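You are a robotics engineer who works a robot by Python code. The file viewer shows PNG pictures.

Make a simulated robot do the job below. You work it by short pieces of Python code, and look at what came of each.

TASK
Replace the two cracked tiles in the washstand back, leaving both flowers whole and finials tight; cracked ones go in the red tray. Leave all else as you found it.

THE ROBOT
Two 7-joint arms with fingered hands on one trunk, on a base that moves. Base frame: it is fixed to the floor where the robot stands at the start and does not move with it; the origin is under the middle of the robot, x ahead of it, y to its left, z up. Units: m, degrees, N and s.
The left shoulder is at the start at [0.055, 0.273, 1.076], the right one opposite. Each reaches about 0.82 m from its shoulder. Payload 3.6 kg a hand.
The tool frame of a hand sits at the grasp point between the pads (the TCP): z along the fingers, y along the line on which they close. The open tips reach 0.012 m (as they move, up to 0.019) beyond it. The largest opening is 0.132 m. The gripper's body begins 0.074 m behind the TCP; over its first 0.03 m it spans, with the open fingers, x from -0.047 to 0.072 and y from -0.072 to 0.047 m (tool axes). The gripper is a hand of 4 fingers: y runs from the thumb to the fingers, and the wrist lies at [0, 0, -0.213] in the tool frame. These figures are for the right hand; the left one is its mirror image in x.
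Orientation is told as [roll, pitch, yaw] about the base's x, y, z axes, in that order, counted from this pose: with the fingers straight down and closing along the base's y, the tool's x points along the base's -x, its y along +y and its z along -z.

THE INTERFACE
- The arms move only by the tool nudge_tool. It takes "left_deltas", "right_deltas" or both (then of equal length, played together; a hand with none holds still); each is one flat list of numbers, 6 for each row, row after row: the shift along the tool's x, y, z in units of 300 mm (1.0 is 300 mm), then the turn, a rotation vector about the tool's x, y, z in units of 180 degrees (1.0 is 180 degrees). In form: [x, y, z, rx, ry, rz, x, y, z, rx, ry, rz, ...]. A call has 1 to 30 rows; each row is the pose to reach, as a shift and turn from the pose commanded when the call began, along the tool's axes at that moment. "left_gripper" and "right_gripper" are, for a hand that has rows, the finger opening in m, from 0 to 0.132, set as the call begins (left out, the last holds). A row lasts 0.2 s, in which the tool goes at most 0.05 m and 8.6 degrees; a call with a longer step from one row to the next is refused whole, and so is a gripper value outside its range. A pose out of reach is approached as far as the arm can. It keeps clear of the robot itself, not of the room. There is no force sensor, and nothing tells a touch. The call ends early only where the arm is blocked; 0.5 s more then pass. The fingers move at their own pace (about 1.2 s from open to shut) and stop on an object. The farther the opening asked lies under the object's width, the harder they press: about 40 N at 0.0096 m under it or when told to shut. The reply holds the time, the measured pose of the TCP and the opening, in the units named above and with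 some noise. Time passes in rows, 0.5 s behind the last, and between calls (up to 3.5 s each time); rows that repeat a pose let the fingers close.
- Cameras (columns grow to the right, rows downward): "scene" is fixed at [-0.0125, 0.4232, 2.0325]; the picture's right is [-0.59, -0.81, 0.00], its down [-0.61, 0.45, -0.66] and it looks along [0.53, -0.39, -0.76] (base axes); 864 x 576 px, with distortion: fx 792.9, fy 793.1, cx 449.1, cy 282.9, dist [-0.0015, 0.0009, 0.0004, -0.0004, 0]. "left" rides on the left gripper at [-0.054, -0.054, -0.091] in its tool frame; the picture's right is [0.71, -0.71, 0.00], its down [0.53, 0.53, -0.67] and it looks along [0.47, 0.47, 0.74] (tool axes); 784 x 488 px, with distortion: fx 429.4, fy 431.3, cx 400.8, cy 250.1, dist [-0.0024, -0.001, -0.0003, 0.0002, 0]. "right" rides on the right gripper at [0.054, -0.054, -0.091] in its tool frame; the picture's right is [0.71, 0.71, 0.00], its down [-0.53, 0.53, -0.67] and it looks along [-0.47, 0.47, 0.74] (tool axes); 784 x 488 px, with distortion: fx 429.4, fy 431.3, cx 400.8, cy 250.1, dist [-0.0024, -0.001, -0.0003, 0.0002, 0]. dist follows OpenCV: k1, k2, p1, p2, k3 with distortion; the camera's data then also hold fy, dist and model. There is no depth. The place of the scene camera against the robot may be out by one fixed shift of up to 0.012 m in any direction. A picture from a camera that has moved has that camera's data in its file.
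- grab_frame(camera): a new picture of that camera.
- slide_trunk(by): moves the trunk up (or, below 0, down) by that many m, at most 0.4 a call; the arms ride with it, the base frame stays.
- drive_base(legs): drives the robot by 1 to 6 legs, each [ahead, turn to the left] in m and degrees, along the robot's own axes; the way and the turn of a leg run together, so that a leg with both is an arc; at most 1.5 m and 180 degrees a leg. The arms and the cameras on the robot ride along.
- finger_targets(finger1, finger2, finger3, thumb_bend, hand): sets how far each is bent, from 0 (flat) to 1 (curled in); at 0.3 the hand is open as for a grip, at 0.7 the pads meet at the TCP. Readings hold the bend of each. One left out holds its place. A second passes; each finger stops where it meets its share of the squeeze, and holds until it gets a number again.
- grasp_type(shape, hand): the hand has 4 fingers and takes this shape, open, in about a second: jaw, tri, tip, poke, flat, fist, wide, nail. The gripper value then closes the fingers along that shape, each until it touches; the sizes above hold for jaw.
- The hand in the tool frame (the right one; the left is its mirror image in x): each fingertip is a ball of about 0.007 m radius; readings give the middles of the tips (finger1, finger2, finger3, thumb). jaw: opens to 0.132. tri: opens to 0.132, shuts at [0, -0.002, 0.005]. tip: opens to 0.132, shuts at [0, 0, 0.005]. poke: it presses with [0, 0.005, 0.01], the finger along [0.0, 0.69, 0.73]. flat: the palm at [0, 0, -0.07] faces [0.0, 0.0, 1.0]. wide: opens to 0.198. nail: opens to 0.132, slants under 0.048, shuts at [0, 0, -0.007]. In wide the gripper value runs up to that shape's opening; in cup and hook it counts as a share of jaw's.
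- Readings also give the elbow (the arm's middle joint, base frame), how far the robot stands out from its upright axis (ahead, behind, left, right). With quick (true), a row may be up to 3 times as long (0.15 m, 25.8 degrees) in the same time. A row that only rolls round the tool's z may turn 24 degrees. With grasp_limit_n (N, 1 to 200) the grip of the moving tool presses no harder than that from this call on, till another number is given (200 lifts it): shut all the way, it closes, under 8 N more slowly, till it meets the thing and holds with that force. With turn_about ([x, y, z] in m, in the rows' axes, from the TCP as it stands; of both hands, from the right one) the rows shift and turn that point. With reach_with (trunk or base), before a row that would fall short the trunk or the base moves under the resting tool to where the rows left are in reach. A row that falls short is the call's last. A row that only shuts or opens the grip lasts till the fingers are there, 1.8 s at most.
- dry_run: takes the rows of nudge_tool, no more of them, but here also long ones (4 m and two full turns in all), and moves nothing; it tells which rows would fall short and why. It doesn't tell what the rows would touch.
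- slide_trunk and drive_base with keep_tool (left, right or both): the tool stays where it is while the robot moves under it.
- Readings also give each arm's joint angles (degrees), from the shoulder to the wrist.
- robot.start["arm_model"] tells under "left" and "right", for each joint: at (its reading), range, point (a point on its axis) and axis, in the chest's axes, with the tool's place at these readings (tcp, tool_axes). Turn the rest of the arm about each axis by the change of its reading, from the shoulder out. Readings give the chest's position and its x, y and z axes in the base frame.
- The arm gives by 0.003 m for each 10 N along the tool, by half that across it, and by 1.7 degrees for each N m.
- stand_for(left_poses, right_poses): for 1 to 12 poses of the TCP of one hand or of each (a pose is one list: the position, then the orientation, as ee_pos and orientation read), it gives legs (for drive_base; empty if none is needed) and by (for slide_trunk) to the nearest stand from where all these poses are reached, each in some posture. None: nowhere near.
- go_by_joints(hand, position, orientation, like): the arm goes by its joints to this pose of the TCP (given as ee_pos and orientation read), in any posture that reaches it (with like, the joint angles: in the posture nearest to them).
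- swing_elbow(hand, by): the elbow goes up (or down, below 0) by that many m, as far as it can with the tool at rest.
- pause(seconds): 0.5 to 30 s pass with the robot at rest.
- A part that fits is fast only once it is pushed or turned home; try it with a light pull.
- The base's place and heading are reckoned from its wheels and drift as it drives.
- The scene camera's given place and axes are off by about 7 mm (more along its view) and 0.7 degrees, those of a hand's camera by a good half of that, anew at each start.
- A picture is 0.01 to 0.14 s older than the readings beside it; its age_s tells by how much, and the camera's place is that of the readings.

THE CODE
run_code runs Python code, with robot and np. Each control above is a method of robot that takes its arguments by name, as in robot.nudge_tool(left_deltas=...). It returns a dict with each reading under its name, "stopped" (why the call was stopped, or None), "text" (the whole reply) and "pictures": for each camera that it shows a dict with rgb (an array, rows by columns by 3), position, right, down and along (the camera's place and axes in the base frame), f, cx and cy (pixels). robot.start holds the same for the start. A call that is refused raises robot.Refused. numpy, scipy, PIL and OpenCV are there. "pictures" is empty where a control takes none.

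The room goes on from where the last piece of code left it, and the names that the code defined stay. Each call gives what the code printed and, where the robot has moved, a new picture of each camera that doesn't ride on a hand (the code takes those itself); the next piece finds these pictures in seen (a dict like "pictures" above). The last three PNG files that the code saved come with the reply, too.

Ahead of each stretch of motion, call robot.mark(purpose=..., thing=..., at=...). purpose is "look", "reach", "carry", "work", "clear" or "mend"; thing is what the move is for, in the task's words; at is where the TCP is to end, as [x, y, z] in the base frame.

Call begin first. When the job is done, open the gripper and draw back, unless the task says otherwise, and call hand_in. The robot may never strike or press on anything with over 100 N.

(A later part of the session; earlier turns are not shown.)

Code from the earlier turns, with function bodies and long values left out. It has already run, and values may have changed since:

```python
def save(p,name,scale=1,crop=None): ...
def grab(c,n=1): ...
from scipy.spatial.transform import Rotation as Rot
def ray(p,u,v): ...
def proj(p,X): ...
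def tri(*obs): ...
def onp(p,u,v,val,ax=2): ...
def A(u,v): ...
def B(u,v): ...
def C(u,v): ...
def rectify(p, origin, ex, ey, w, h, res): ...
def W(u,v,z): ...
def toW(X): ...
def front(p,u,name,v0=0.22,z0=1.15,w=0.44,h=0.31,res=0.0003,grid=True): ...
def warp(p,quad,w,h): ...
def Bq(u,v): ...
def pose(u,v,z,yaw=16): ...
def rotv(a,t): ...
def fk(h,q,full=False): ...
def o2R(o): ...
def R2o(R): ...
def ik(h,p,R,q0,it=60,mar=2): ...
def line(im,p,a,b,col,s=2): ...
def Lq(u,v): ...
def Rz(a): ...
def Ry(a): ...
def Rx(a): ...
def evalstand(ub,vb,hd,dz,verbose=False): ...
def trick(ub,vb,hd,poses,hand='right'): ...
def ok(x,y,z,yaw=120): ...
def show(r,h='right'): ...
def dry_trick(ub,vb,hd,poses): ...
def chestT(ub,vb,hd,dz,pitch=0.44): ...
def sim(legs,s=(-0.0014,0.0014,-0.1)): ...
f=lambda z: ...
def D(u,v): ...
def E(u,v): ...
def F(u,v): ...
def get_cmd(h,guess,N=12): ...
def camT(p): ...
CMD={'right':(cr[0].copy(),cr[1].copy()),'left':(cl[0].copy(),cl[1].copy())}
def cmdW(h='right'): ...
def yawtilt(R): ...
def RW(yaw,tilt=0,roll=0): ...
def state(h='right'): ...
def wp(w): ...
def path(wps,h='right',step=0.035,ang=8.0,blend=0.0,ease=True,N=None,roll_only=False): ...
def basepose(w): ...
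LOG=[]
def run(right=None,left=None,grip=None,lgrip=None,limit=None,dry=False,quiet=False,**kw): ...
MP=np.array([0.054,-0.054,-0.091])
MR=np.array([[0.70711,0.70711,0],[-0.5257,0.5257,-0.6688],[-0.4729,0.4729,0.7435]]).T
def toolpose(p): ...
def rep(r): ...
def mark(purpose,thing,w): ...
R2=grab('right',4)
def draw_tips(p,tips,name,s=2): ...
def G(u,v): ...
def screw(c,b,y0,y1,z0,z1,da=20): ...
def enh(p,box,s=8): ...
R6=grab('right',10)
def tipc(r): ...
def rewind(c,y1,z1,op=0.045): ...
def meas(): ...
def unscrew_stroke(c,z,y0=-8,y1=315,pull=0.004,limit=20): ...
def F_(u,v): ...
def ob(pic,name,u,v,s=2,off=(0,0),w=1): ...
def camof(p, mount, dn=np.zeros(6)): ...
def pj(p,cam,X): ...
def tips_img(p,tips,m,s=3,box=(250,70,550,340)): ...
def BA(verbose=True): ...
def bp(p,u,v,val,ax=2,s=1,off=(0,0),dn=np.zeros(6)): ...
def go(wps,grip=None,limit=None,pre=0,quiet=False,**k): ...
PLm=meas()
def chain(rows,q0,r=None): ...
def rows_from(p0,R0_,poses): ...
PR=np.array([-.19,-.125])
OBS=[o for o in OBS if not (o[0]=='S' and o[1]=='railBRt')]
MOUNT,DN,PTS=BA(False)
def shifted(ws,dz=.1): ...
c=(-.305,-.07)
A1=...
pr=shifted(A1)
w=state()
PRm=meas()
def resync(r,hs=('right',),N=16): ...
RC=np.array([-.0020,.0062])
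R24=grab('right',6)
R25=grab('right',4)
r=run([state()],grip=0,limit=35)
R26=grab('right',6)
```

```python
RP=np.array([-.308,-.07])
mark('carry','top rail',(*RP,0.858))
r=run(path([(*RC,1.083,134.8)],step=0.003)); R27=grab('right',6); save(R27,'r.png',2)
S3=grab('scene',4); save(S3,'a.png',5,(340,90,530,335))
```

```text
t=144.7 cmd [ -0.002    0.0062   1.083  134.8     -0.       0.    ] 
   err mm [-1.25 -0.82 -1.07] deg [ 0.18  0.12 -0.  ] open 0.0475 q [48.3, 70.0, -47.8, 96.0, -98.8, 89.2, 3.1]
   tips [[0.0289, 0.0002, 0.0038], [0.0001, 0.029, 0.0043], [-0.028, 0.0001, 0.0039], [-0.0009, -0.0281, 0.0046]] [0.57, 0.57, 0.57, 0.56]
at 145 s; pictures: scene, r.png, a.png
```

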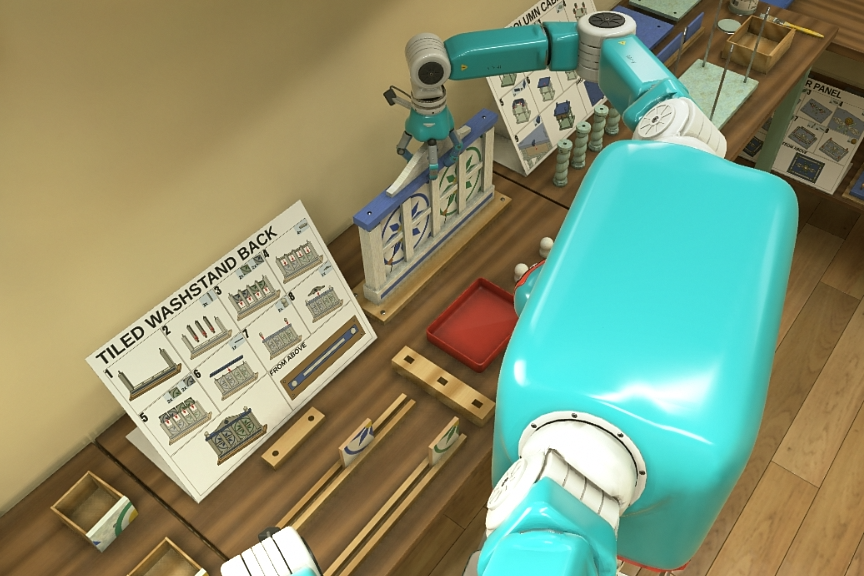

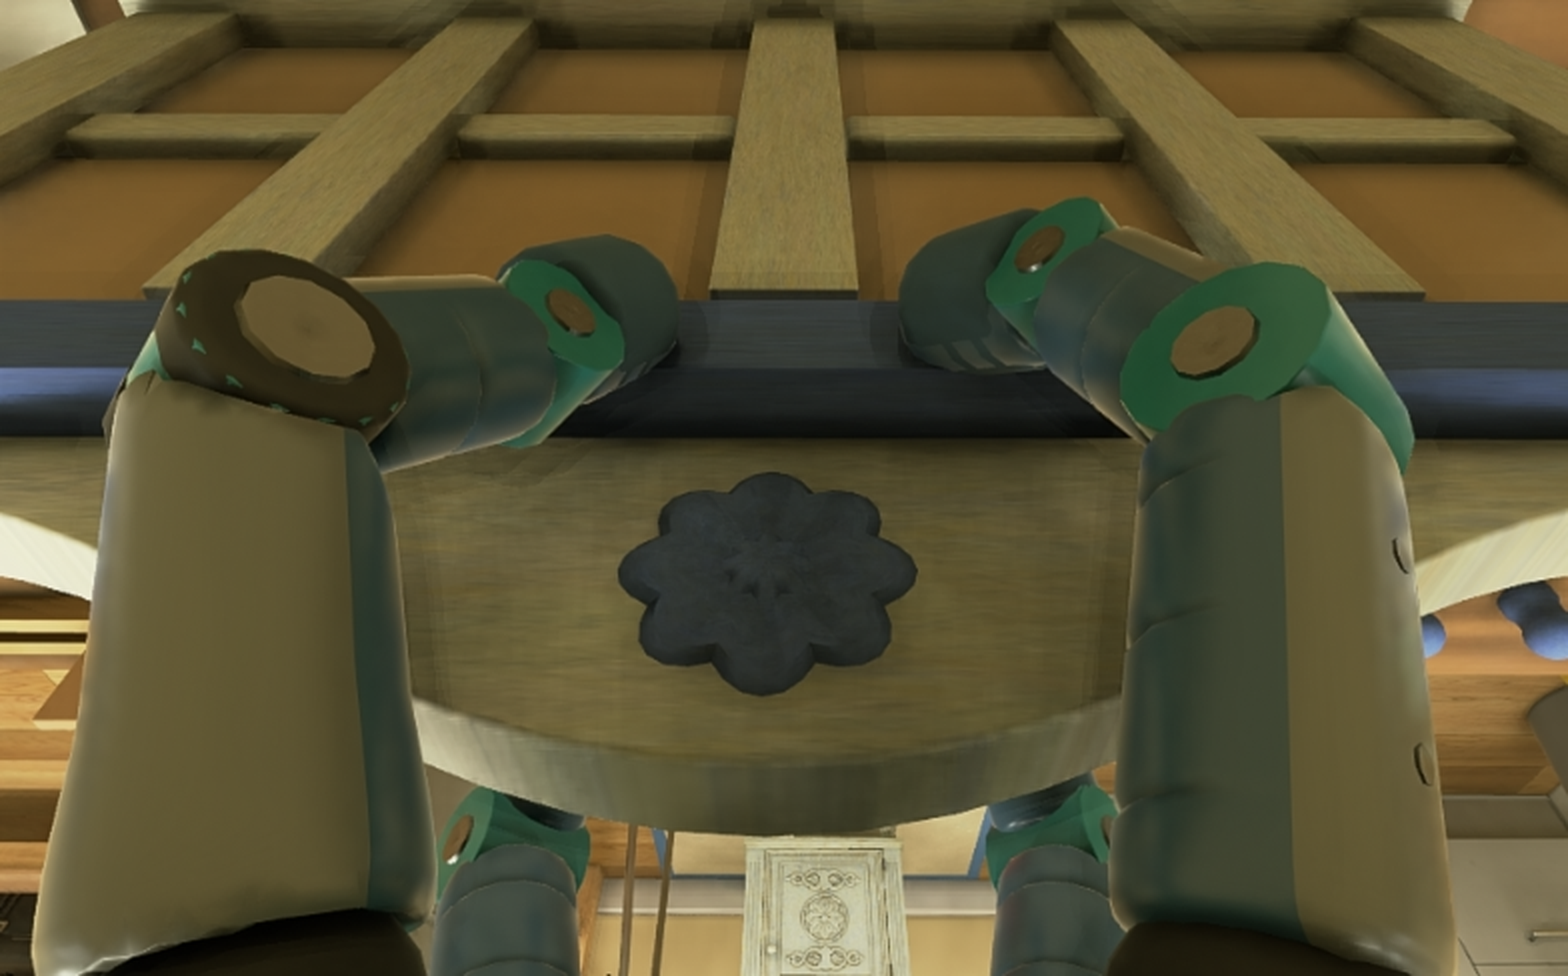

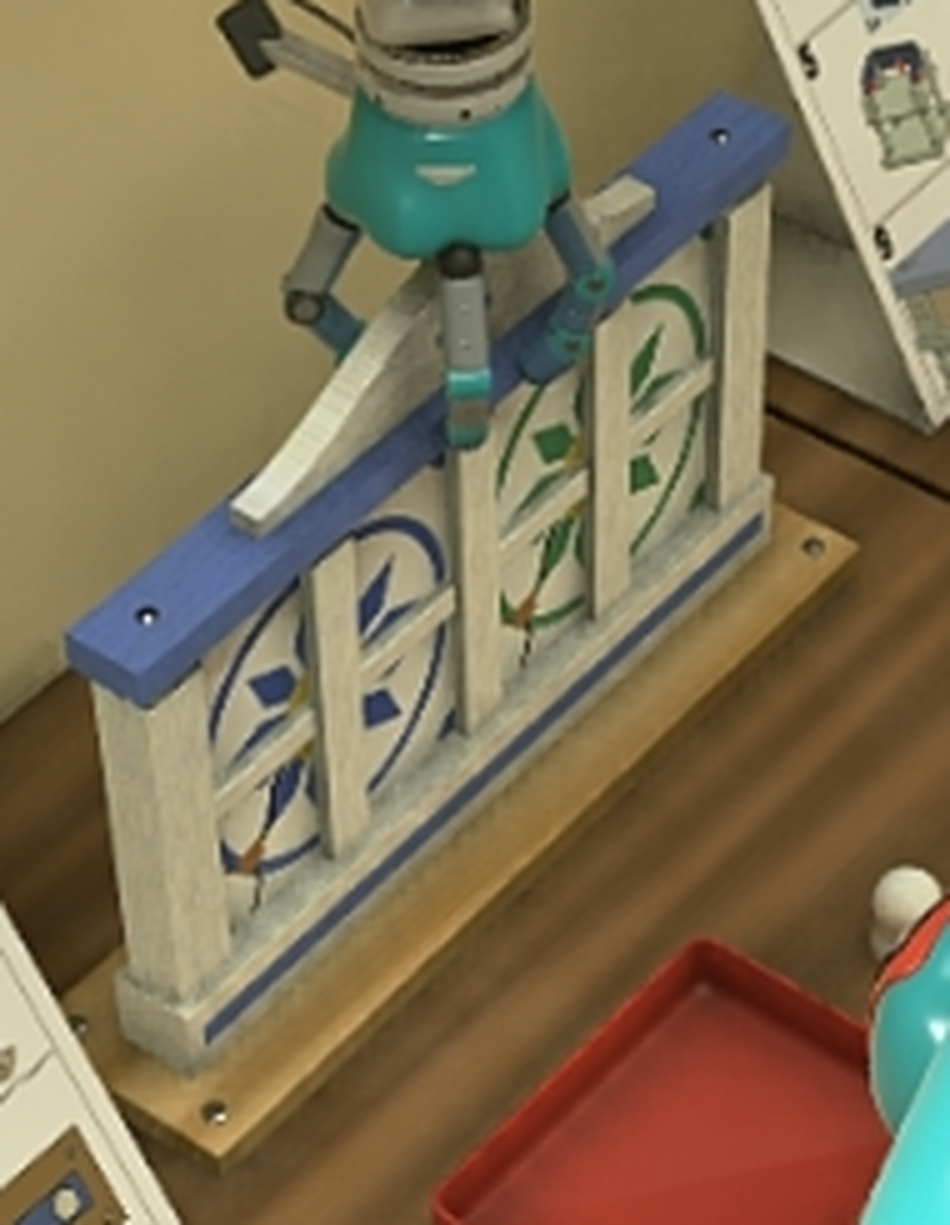

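```python
r=run(path([(*RC,1.109,134.8)],step=0.007)); R28=grab('right',8); S4=grab('scene',8)
r=go([(*RC,1.125,134.8),(-.15,-.05,1.10,134.8),(-.235,-.07,.965,134.8),(*RP,.93,134.8),(*RP,.875,134.8)],blend=[.012,.06,.04,.025],step=0.028)
R29=grab('right',4); S5=grab('scene',12)
save(R28,'a.png',2);save(R29,'r.png',1);save(S5,'b.png',7,(345,100,515,300))
```

```text
t=146.6 cmd [ -0.002    0.0062   1.109  134.8     -0.       0.    ] 
   err mm [-0.79 -0.7  -2.64] deg [0.19 0.03 0.12] open 0.0475 q [50.2, 71.2, -46.6, 96.9, -96.8, 91.7, 3.4]
   tips [[0.0289, 0.0002, 0.0038], [0.0001, 0.029, 0.0043], [-0.028, 0.0001, 0.0039], [-0.0009, -0.0281, 0.0046]] [0.57, 0.57, 0.57, 0.56]
t=151.2 cmd [ -0.308  -0.07    0.875 134.8    -0.      0.   ] 
   err mm [-1.16 -0.22 -0.21] deg [0.31 0.08 0.07] open 0.0475 q [-2.1, 81.7, -60.5, 128.5, -145.3, 53.2, 32.0]
   tips [[0.0278, -0.0003, 0.0039], [0.0001, 0.029, 0.0043], [-0.028, 0.0001, 0.0039], [-0.0009, -0.0281, 0.0046]] [0.57, 0.57, 0.57, 0.56]
at 151 s; pictures: scene, a.png, r.png, b.png
```

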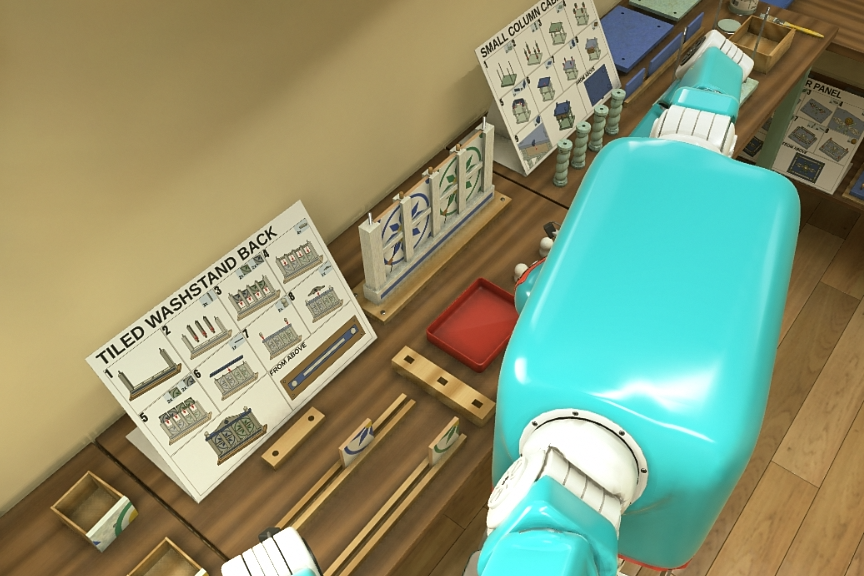

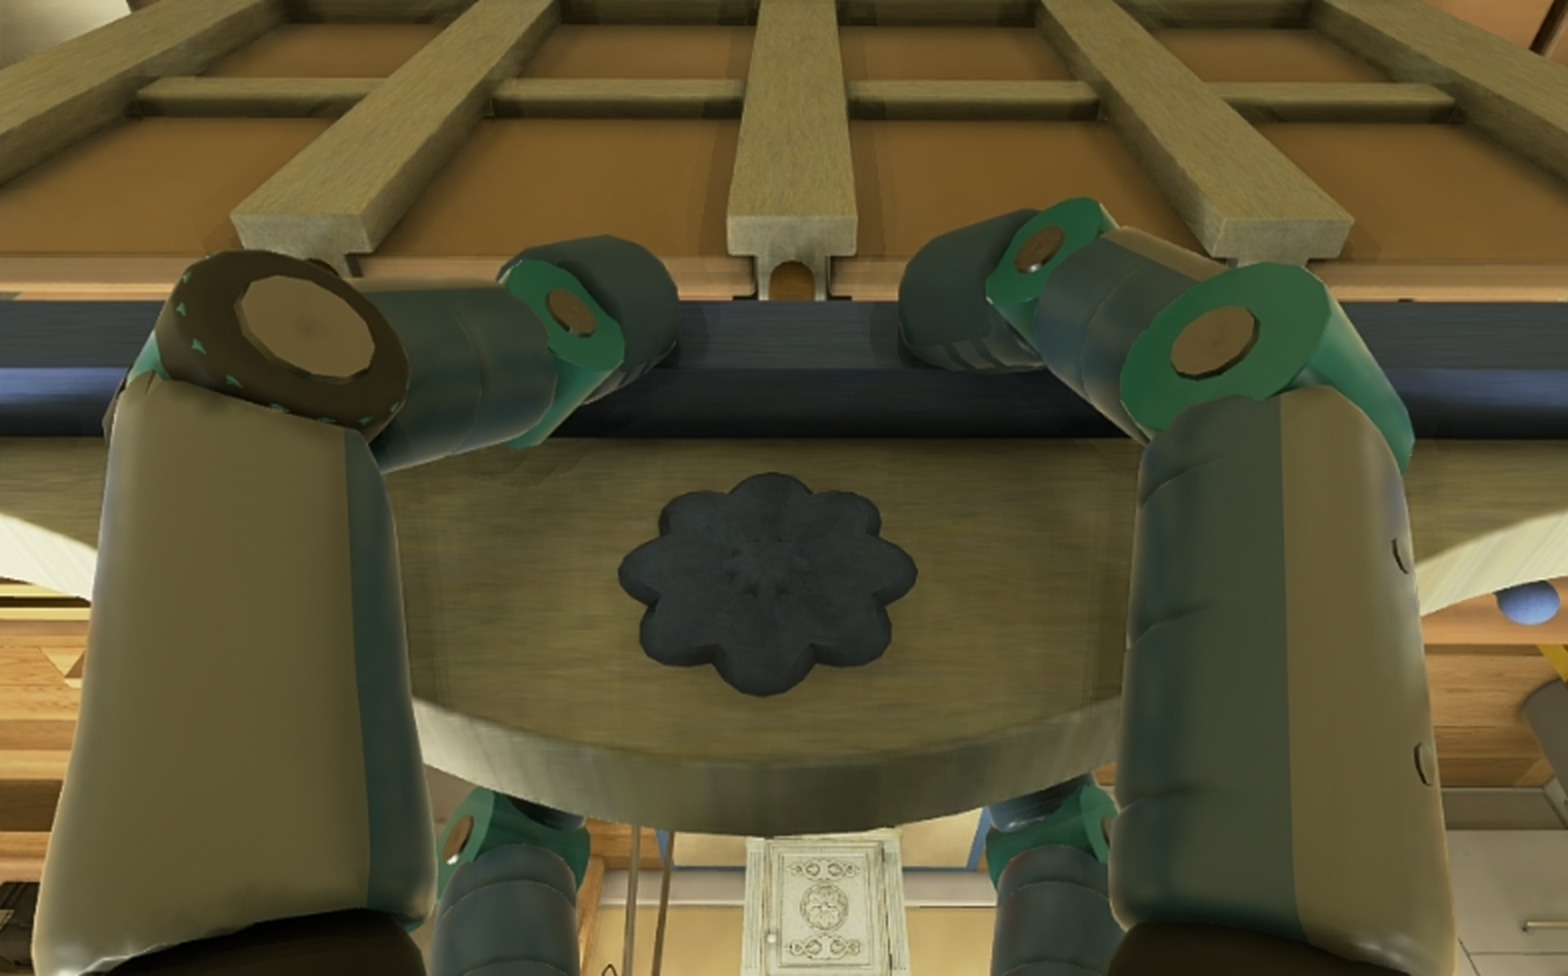

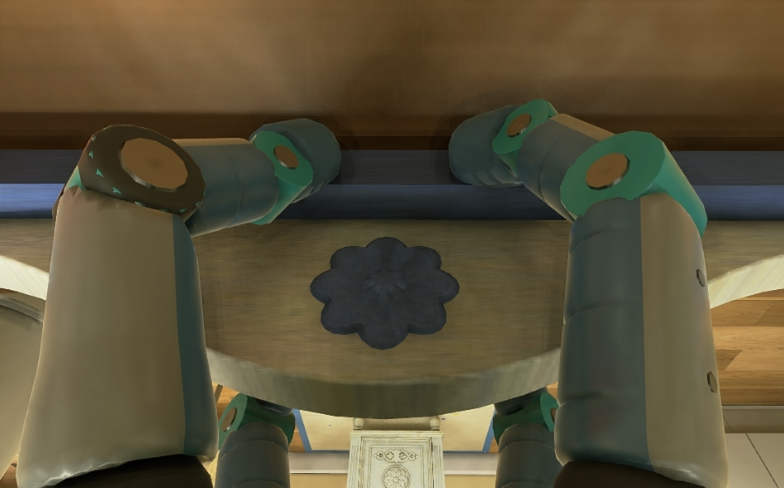

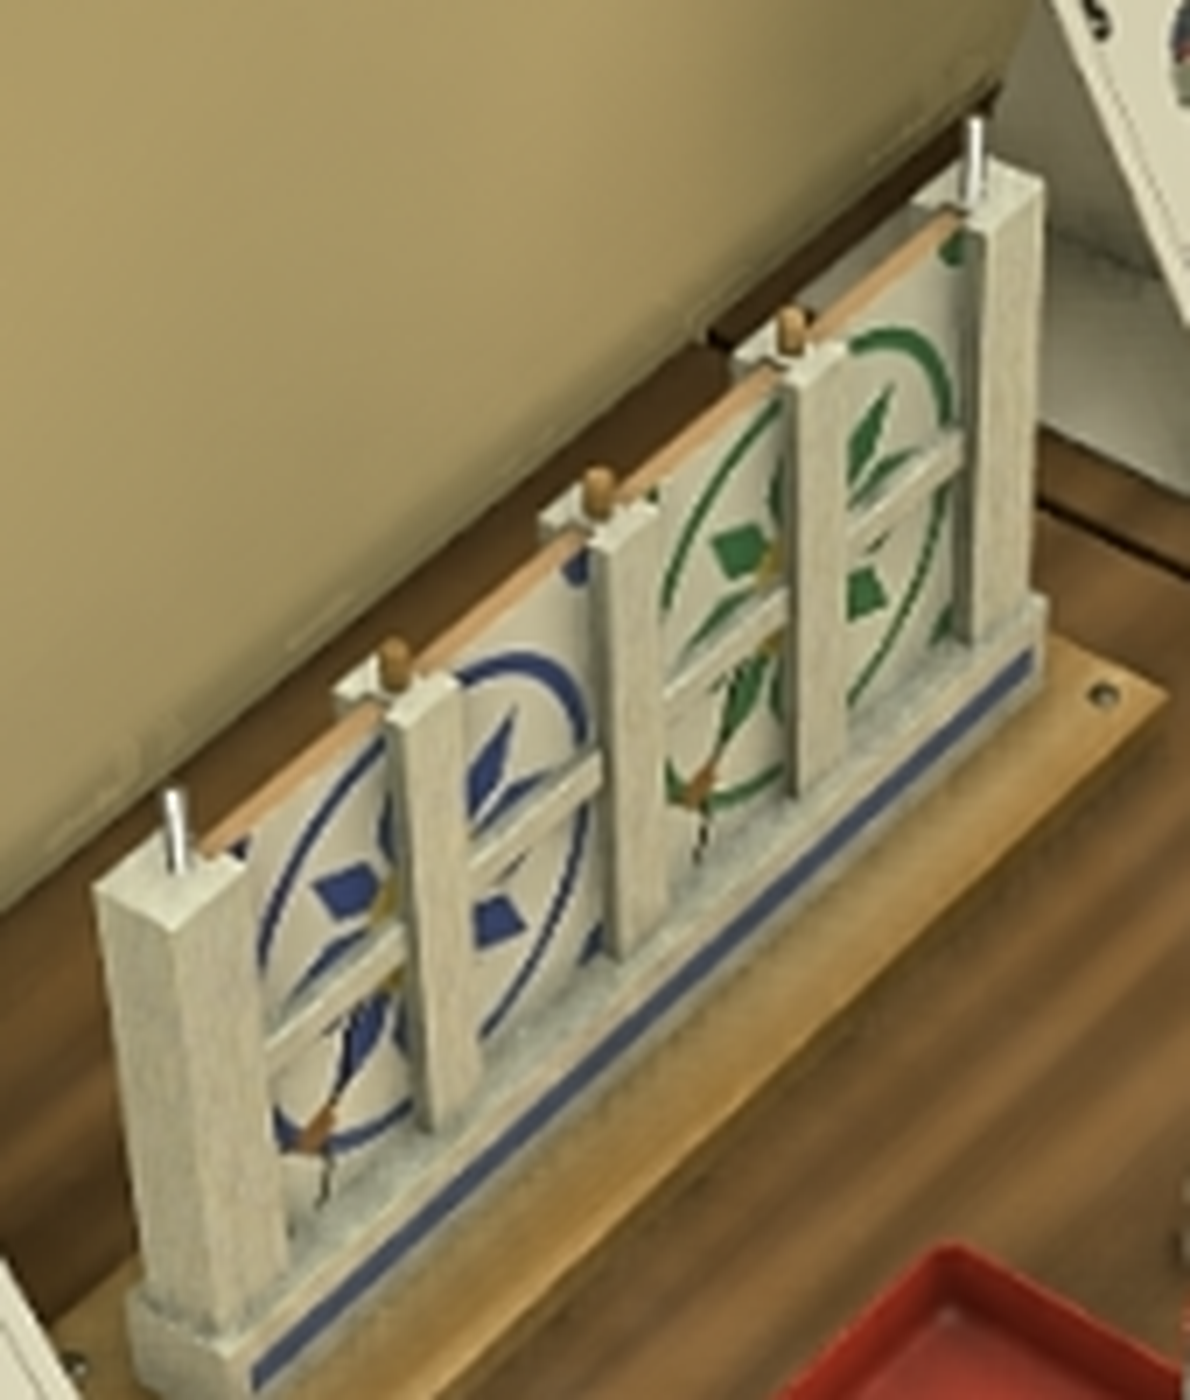

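```python
r=run(path([(*RP,.8620,134.8)],step=0.004)); R30=grab('right',6); save(R30,'r.png',2)
```

```text
t=152.3 cmd [ -0.308  -0.07    0.862 134.8    -0.      0.   ] 
   err mm [-0.42 -0.58  1.47] deg [ 0.17  0.09 -0.  ] open 0.0476 q [-2.1, 80.0, -60.8, 126.2, -145.8, 52.8, 31.3]
   tips [[0.0278, -0.0003, 0.0039], [0.0001, 0.029, 0.0043], [-0.028, 0.0001, 0.0039], [-0.0009, -0.0281, 0.0046]] [0.57, 0.57, 0.57, 0.56]
at 152 s; pictures: scene, r.png
```

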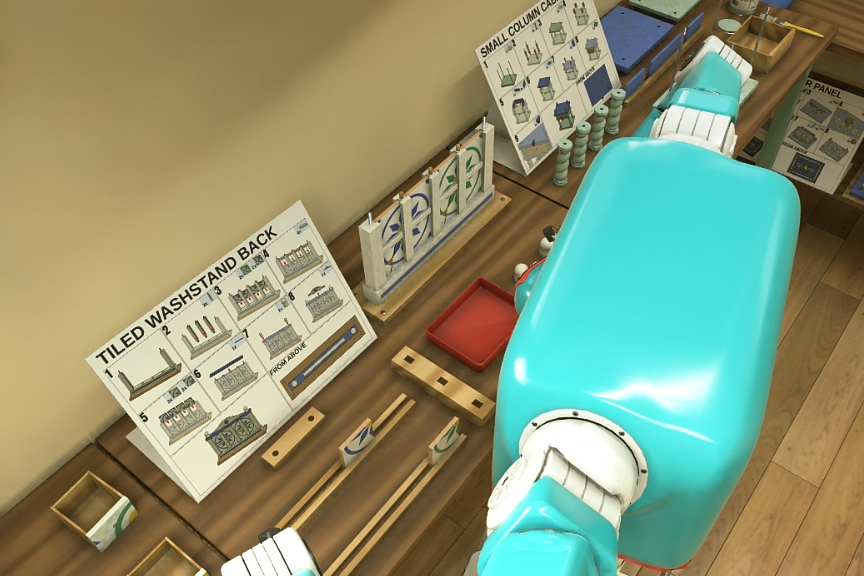

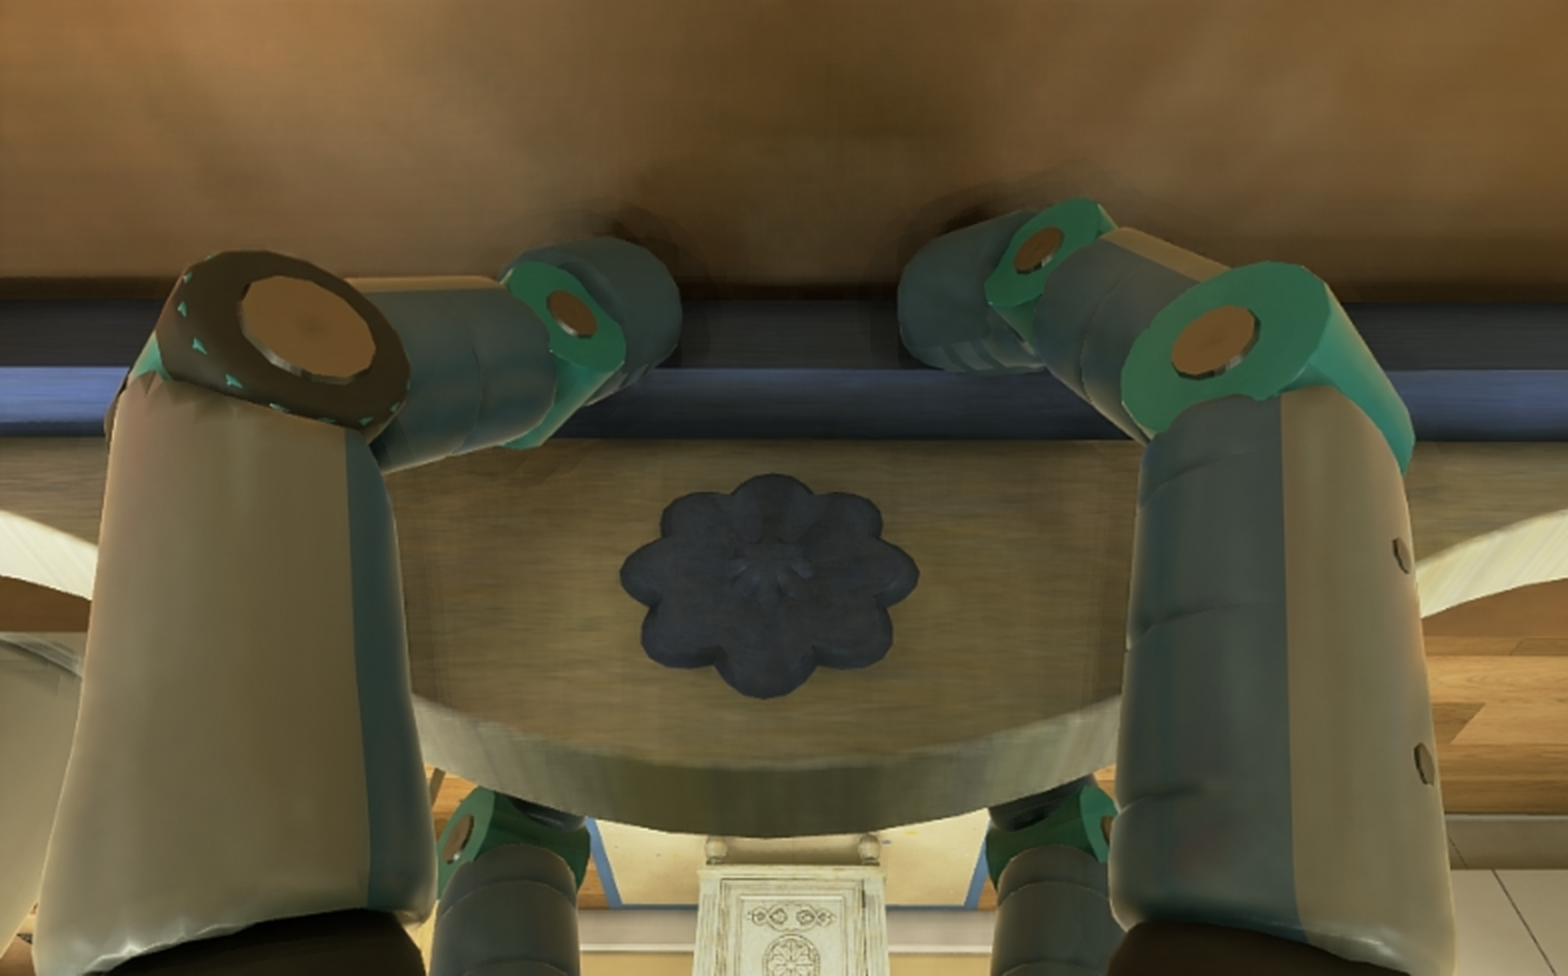

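```python
save(R28,'a.png',10,(345,95,450,160))
save(R26,'b.png',5,(200,0,500,160))
save(R6,'c.png',5,(160,0,460,130))
def tr2(*obs):
    A_=np.zeros((3,3));b_=np.zeros(3)
    for p,u,v in obs:
        c,M=camof(p,MOUNT);d=bp(p,u,v,0.5,2,2)-c;d/=np.linalg.norm(d);Q=np.eye(3)-np.outer(d,d);A_+=Q;b_+=Q@c
    return np.linalg.solve(A_,b_)
zt=1.0587
for nme,(u,v) in dict(m2a=(727,216),m2b=(857,217),m2c=(728,254),m2d=(856,255),g1=(757,256),g2=(830,256),m1a=(231,214),m1b=(361,215),m1c=(372,252),m3a=(1224,218),m3b=(1354,218),m3c=(1208,257),m3d=(1339,258)).items(): print(nme,bp(R28,u,v,zt,2,2))
```

```text
m2a [0.0103 0.0163 1.0587]
m2b [ 0.0101 -0.0051  1.0587]
m2c [0.0036 0.0165 1.0587]
m2d [ 0.0035 -0.0052  1.0587]
g1 [0.0032 0.0116 1.0587]
g2 [ 0.0033 -0.0008  1.0587]
m1a [0.0105 0.0978 1.0587]
m1b [0.0103 0.0764 1.0587]
m1c [0.0038 0.0768 1.0587]
m3a [ 0.0102 -0.0653  1.0587]
m3b [ 0.0102 -0.0866  1.0587]
m3c [ 0.0033 -0.0648  1.0587]
m3d [ 0.0032 -0.0871  1.0587]
at 152 s; pictures: a.png, b.png, c.png
```

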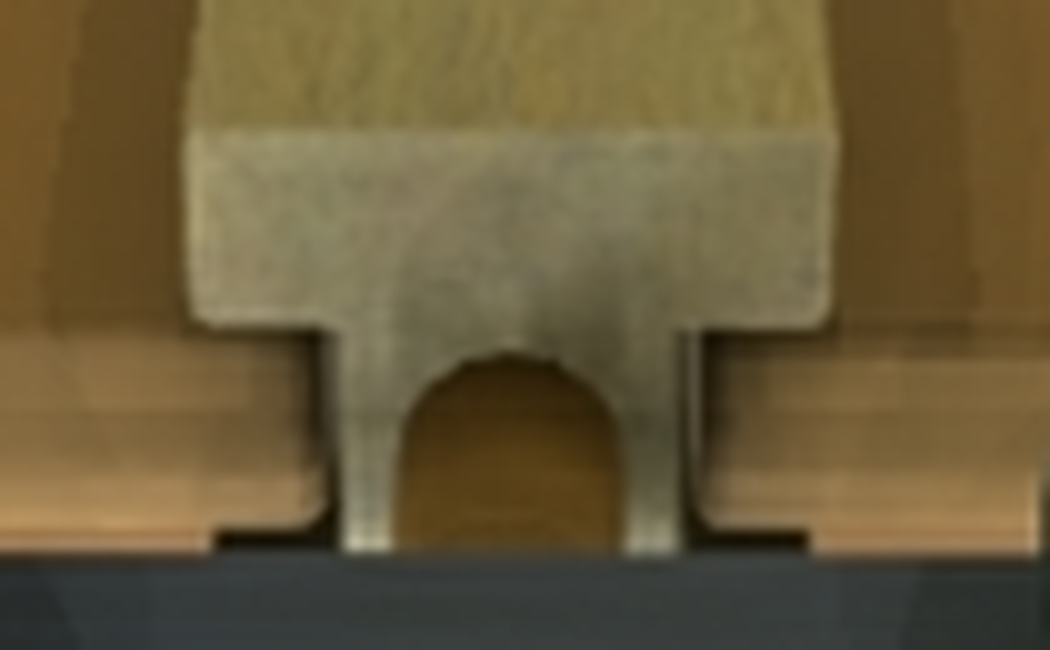

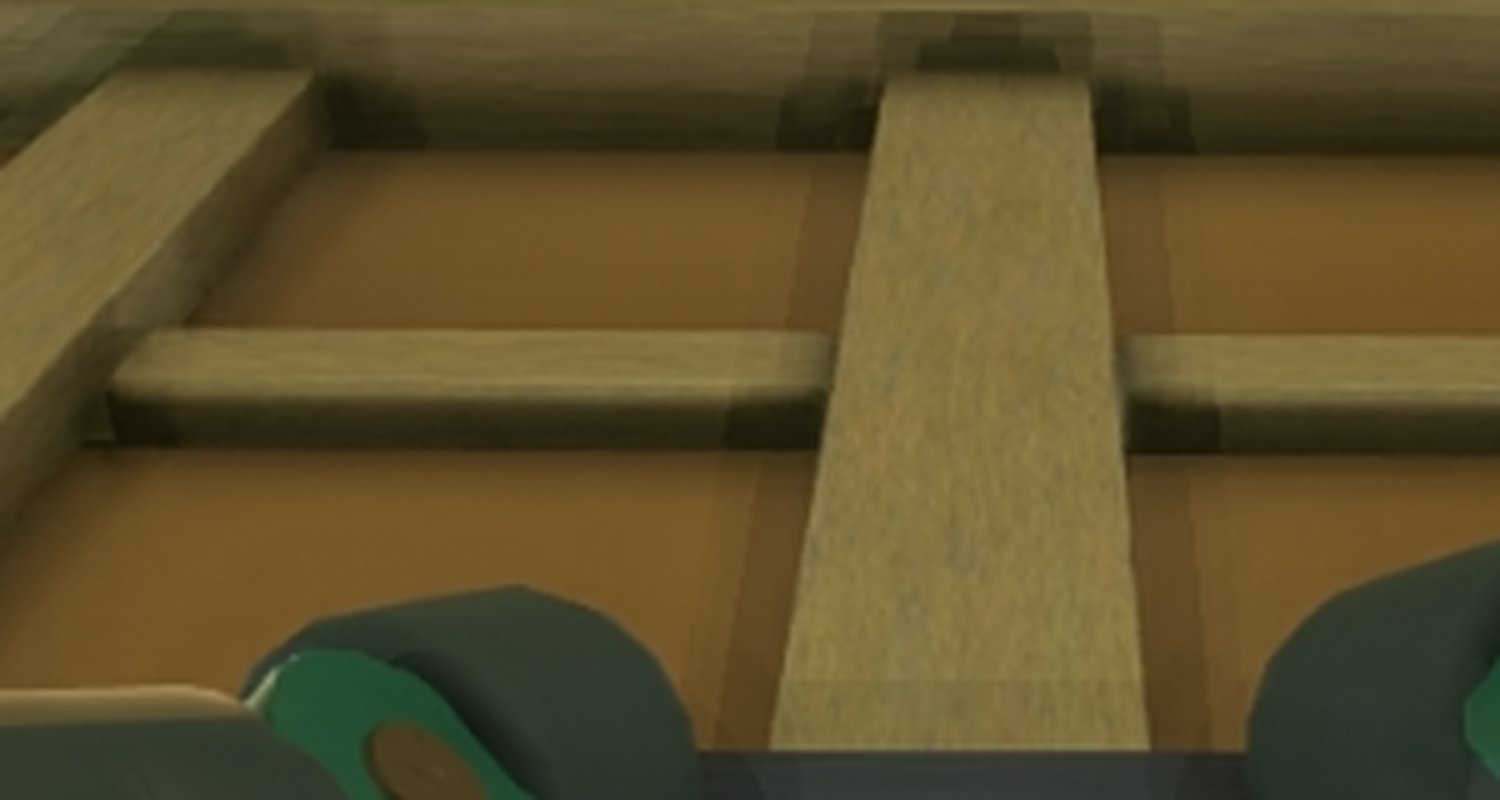

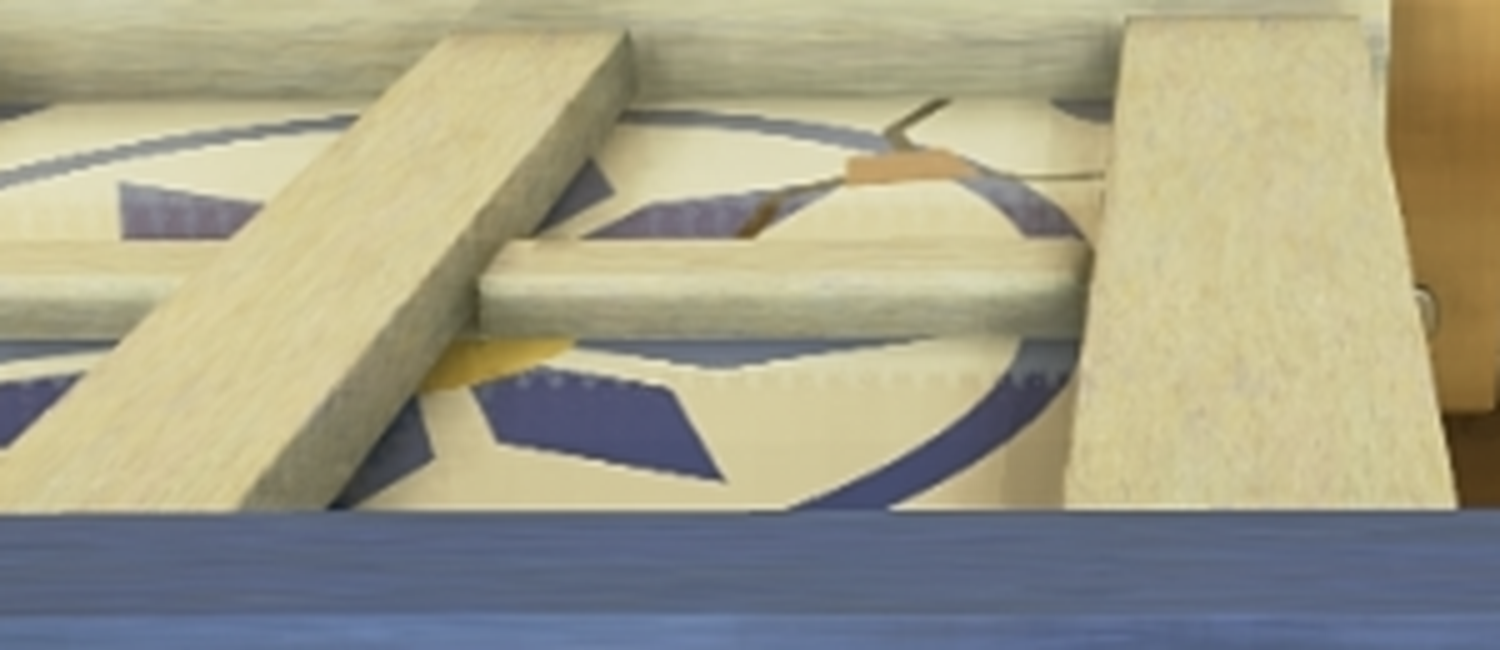

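```python
B3=np.array([-.0028,-.0346]);B1=np.array([-.0022,.1285]);OFF=np.array([.0008,.0008])
mark('clear','top rail',(*RP,0.94))
w=wp((*RP,.8632,134.8)); r=run([w,w,w],grip=0.072,quiet=True); RPm=meas(); R31=grab('right',5)
r=go([(*RP,.935,134.8)],step=0.03,quiet=True); R32=grab('right',5)
mark('reach','upper green tile of bay 3',(*B3,1.045))
r=go([(-.22,-.07,.975,134.8),(-.14,-.05,1.115,134.8),(*(B3+OFF),1.105,134.8)],blend=[.04,.06],grip=0.036)
R33=grab('right',8); save(R32,'a.png',1); save(R33,'r.png',2)
```

```text
t=157.7 cmd [ -0.002   -0.0338   1.105  134.8     -0.       0.    ] 
   err mm [-0.84 -1.27 -0.96] deg [0.26 0.11 0.03] open 0.0358 q [46.7, 75.6, -45.6, 95.3, -95.3, 89.1, -2.5]
   tips [[0.0243, -0.0001, 0.0056], [0.0007, 0.0251, 0.0054], [-0.0239, 0.0001, 0.0047], [-0.0005, -0.0251, 0.0054]] [0.59, 0.59, 0.59, 0.59]
at 158 s; pictures: scene, a.png, r.png
```

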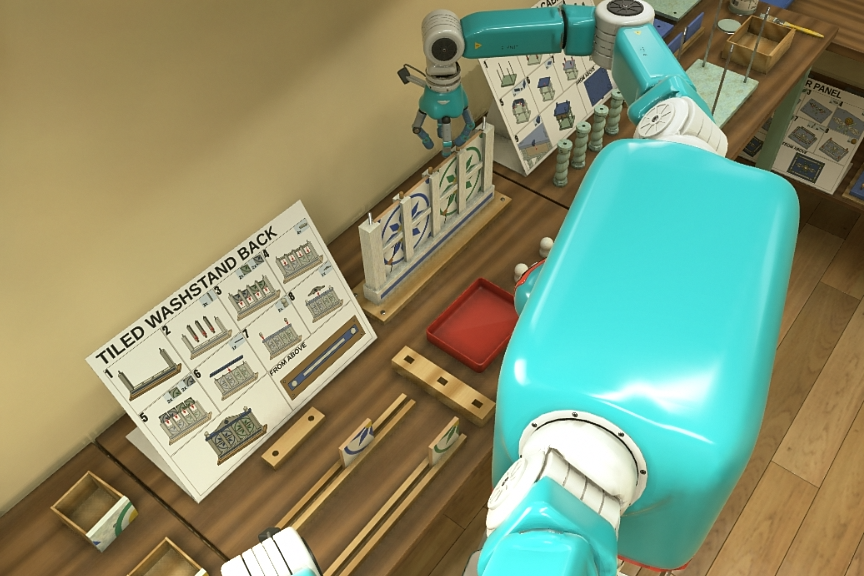

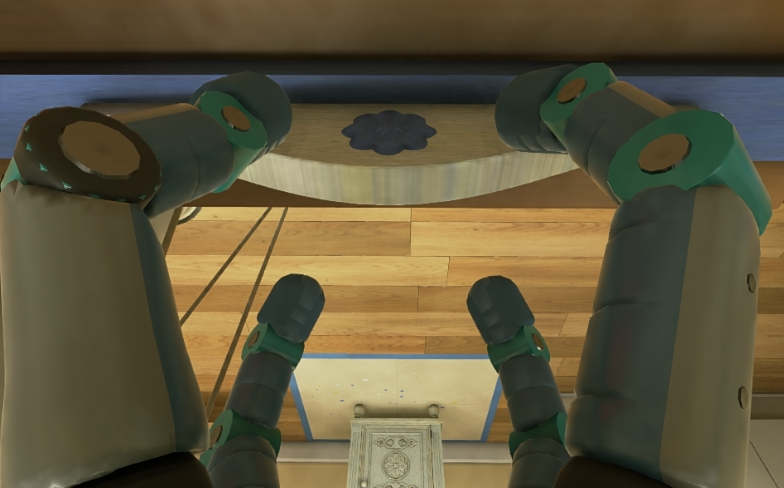

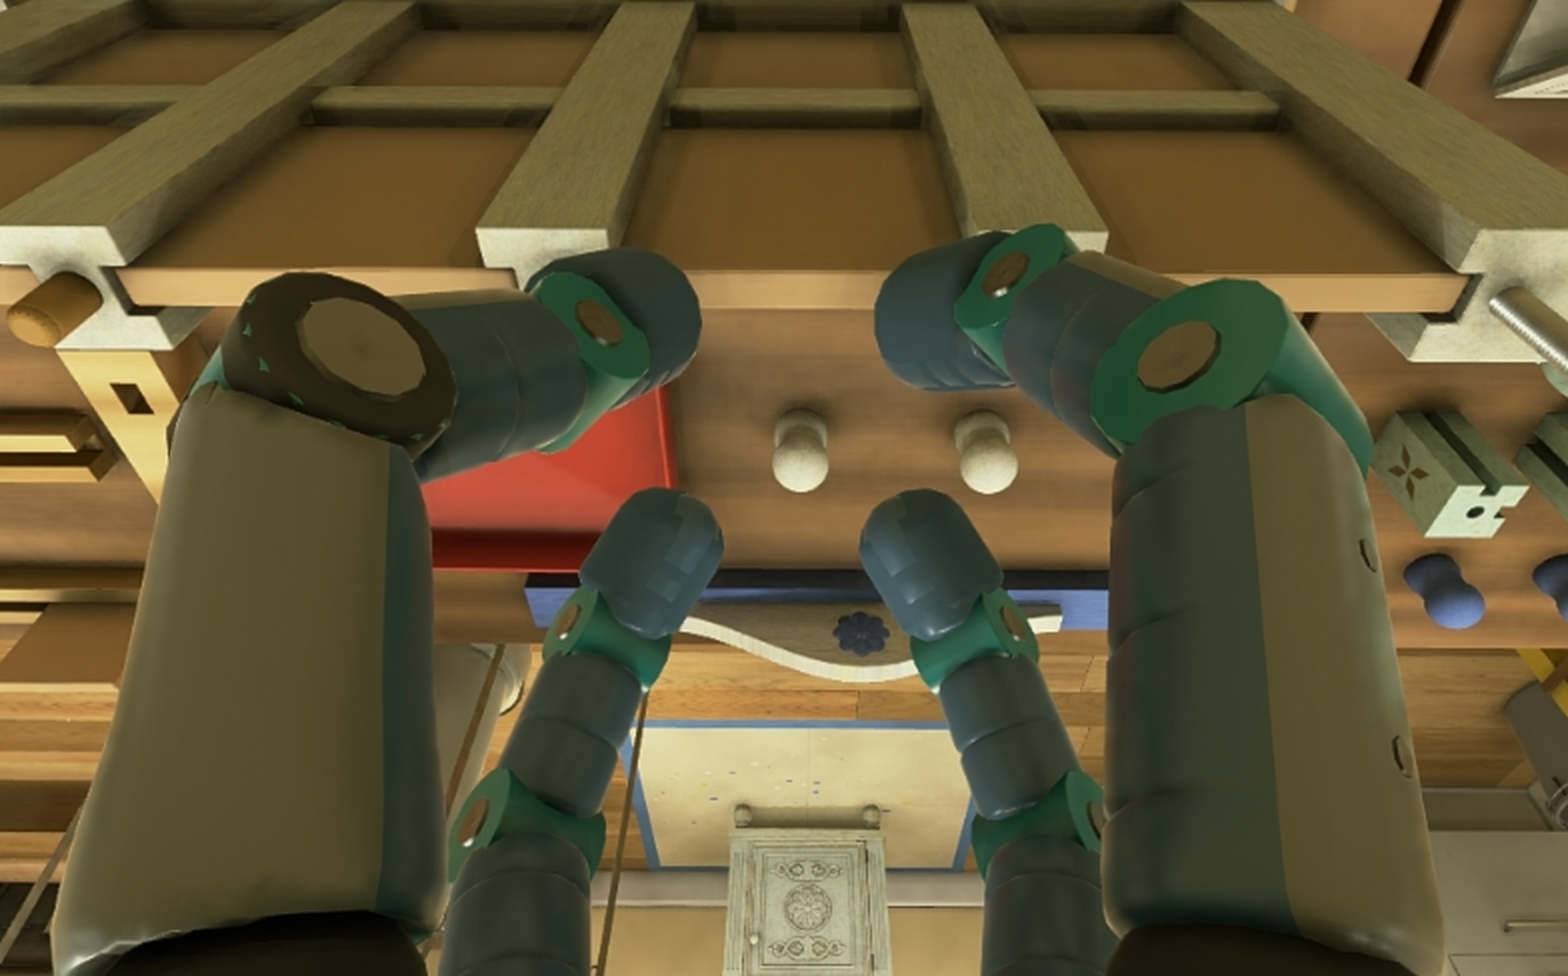

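```python
def camtool(): return MP+MOUNT[:3],MR@Rot.from_rotvec(MOUNT[3:6]).as_matrix()
def bpt(p,u,v,val,ax,s=2):
    c,M=camtool();d=M@np.array([(u/s-.5-p['cx'])/p['f'],(v/s-.5-p['cy'])/p['fy'],1]);return c+d*(val-c[ax])/d[ax]
# finger1 (near right) and finger2 (far right): joint caps
for nme,r_,m1,d1,m2,d2 in [('R24',.044,(1333,305),(1153,177),(1128,878),(1077,686)),('R2',.037,(1282,319),(1098,209),(1120,850),(1057,664)),('R7',.0295,(1214,342),(1037,251),(1108,828),(1030,637)),('R33',.0245,(1178,355),(1005,274),(1098,818),(1015,623)),('R8',.0175,(1112,386),(953,313),(1072,797),(980,594))]:
    for w_ in (.008,.0095):
        print(nme,r_,w_,'f1 mid',bpt(R2,*m1,-w_,1),'dist',bpt(R2,*d1,-w_*.85,1),'| f2 mid',bpt(R2,*m2,w_,0),'dist',bpt(R2,*d2,w_*.85,0))
S6=grab('scene',16);save(S6,'a.png',10,(390,40,490,170))
```

```text
R24 0.044 0.008 f1 mid [ 0.0576 -0.008  -0.0397] dist [ 0.0539 -0.0068 -0.011 ] | f2 mid [ 0.008   0.0504 -0.0415] dist [ 0.0068  0.0539 -0.0113]
R24 0.044 0.0095 f1 mid [ 0.0574 -0.0095 -0.0414] dist [ 0.0539 -0.0081 -0.0132] | f2 mid [ 0.0095  0.047  -0.043 ] dist [ 0.0081  0.051  -0.0134]
R2 0.037 0.008 f1 mid [ 0.0549 -0.008  -0.0382] dist [ 0.0487 -0.0068 -0.0094] | f2 mid [ 0.008   0.0503 -0.0381] dist [ 0.0068  0.0492 -0.0098]
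R2 0.037 0.0095 f1 mid [ 0.0549 -0.0095 -0.0399] dist [ 0.0489 -0.0081 -0.0116] | f2 mid [ 0.0095  0.047  -0.0397] dist [ 0.0081  0.0464 -0.012 ]
R7 0.0295 0.008 f1 mid [ 0.0509 -0.008  -0.0364] dist [ 0.0421 -0.0068 -0.0084] | f2 mid [ 0.008   0.0486 -0.0358] dist [ 0.0068  0.0427 -0.0084]
R7 0.0295 0.0095 f1 mid [ 0.0509 -0.0095 -0.0382] dist [ 0.0424 -0.0081 -0.0107] | f2 mid [ 0.0095  0.0453 -0.0375] dist [ 0.0081  0.0402 -0.0106]
R33 0.0245 0.008 f1 mid [ 0.0485 -0.008  -0.0354] dist [ 0.0383 -0.0068 -0.008 ] | f2 mid [ 0.008   0.0466 -0.0353] dist [ 0.0068  0.0392 -0.0079]
R33 0.0245 0.0095 f1 mid [ 0.0486 -0.0095 -0.0372] dist [ 0.0387 -0.0081 -0.0104] | f2 mid [ 0.0095  0.0434 -0.037 ] dist [ 0.0081  0.0367 -0.0101]
R8 0.0175 0.008 f1 mid [ 0.0435 -0.008  -0.0341] dist [ 0.0317 -0.0068 -0.0077] | f2 mid [ 0.008   0.0411 -0.0346] dist [ 0.0068  0.031  -0.0075]
R8 0.0175 0.0095 f1 mid [ 0.0438 -0.0095 -0.036 ] dist [ 0.0323 -0.0081 -0.01  ] | f2 mid [ 0.0095  0.038  -0.0364] dist [ 0.0081  0.0287 -0.0097]
at 158 s; pictures: a.png
```

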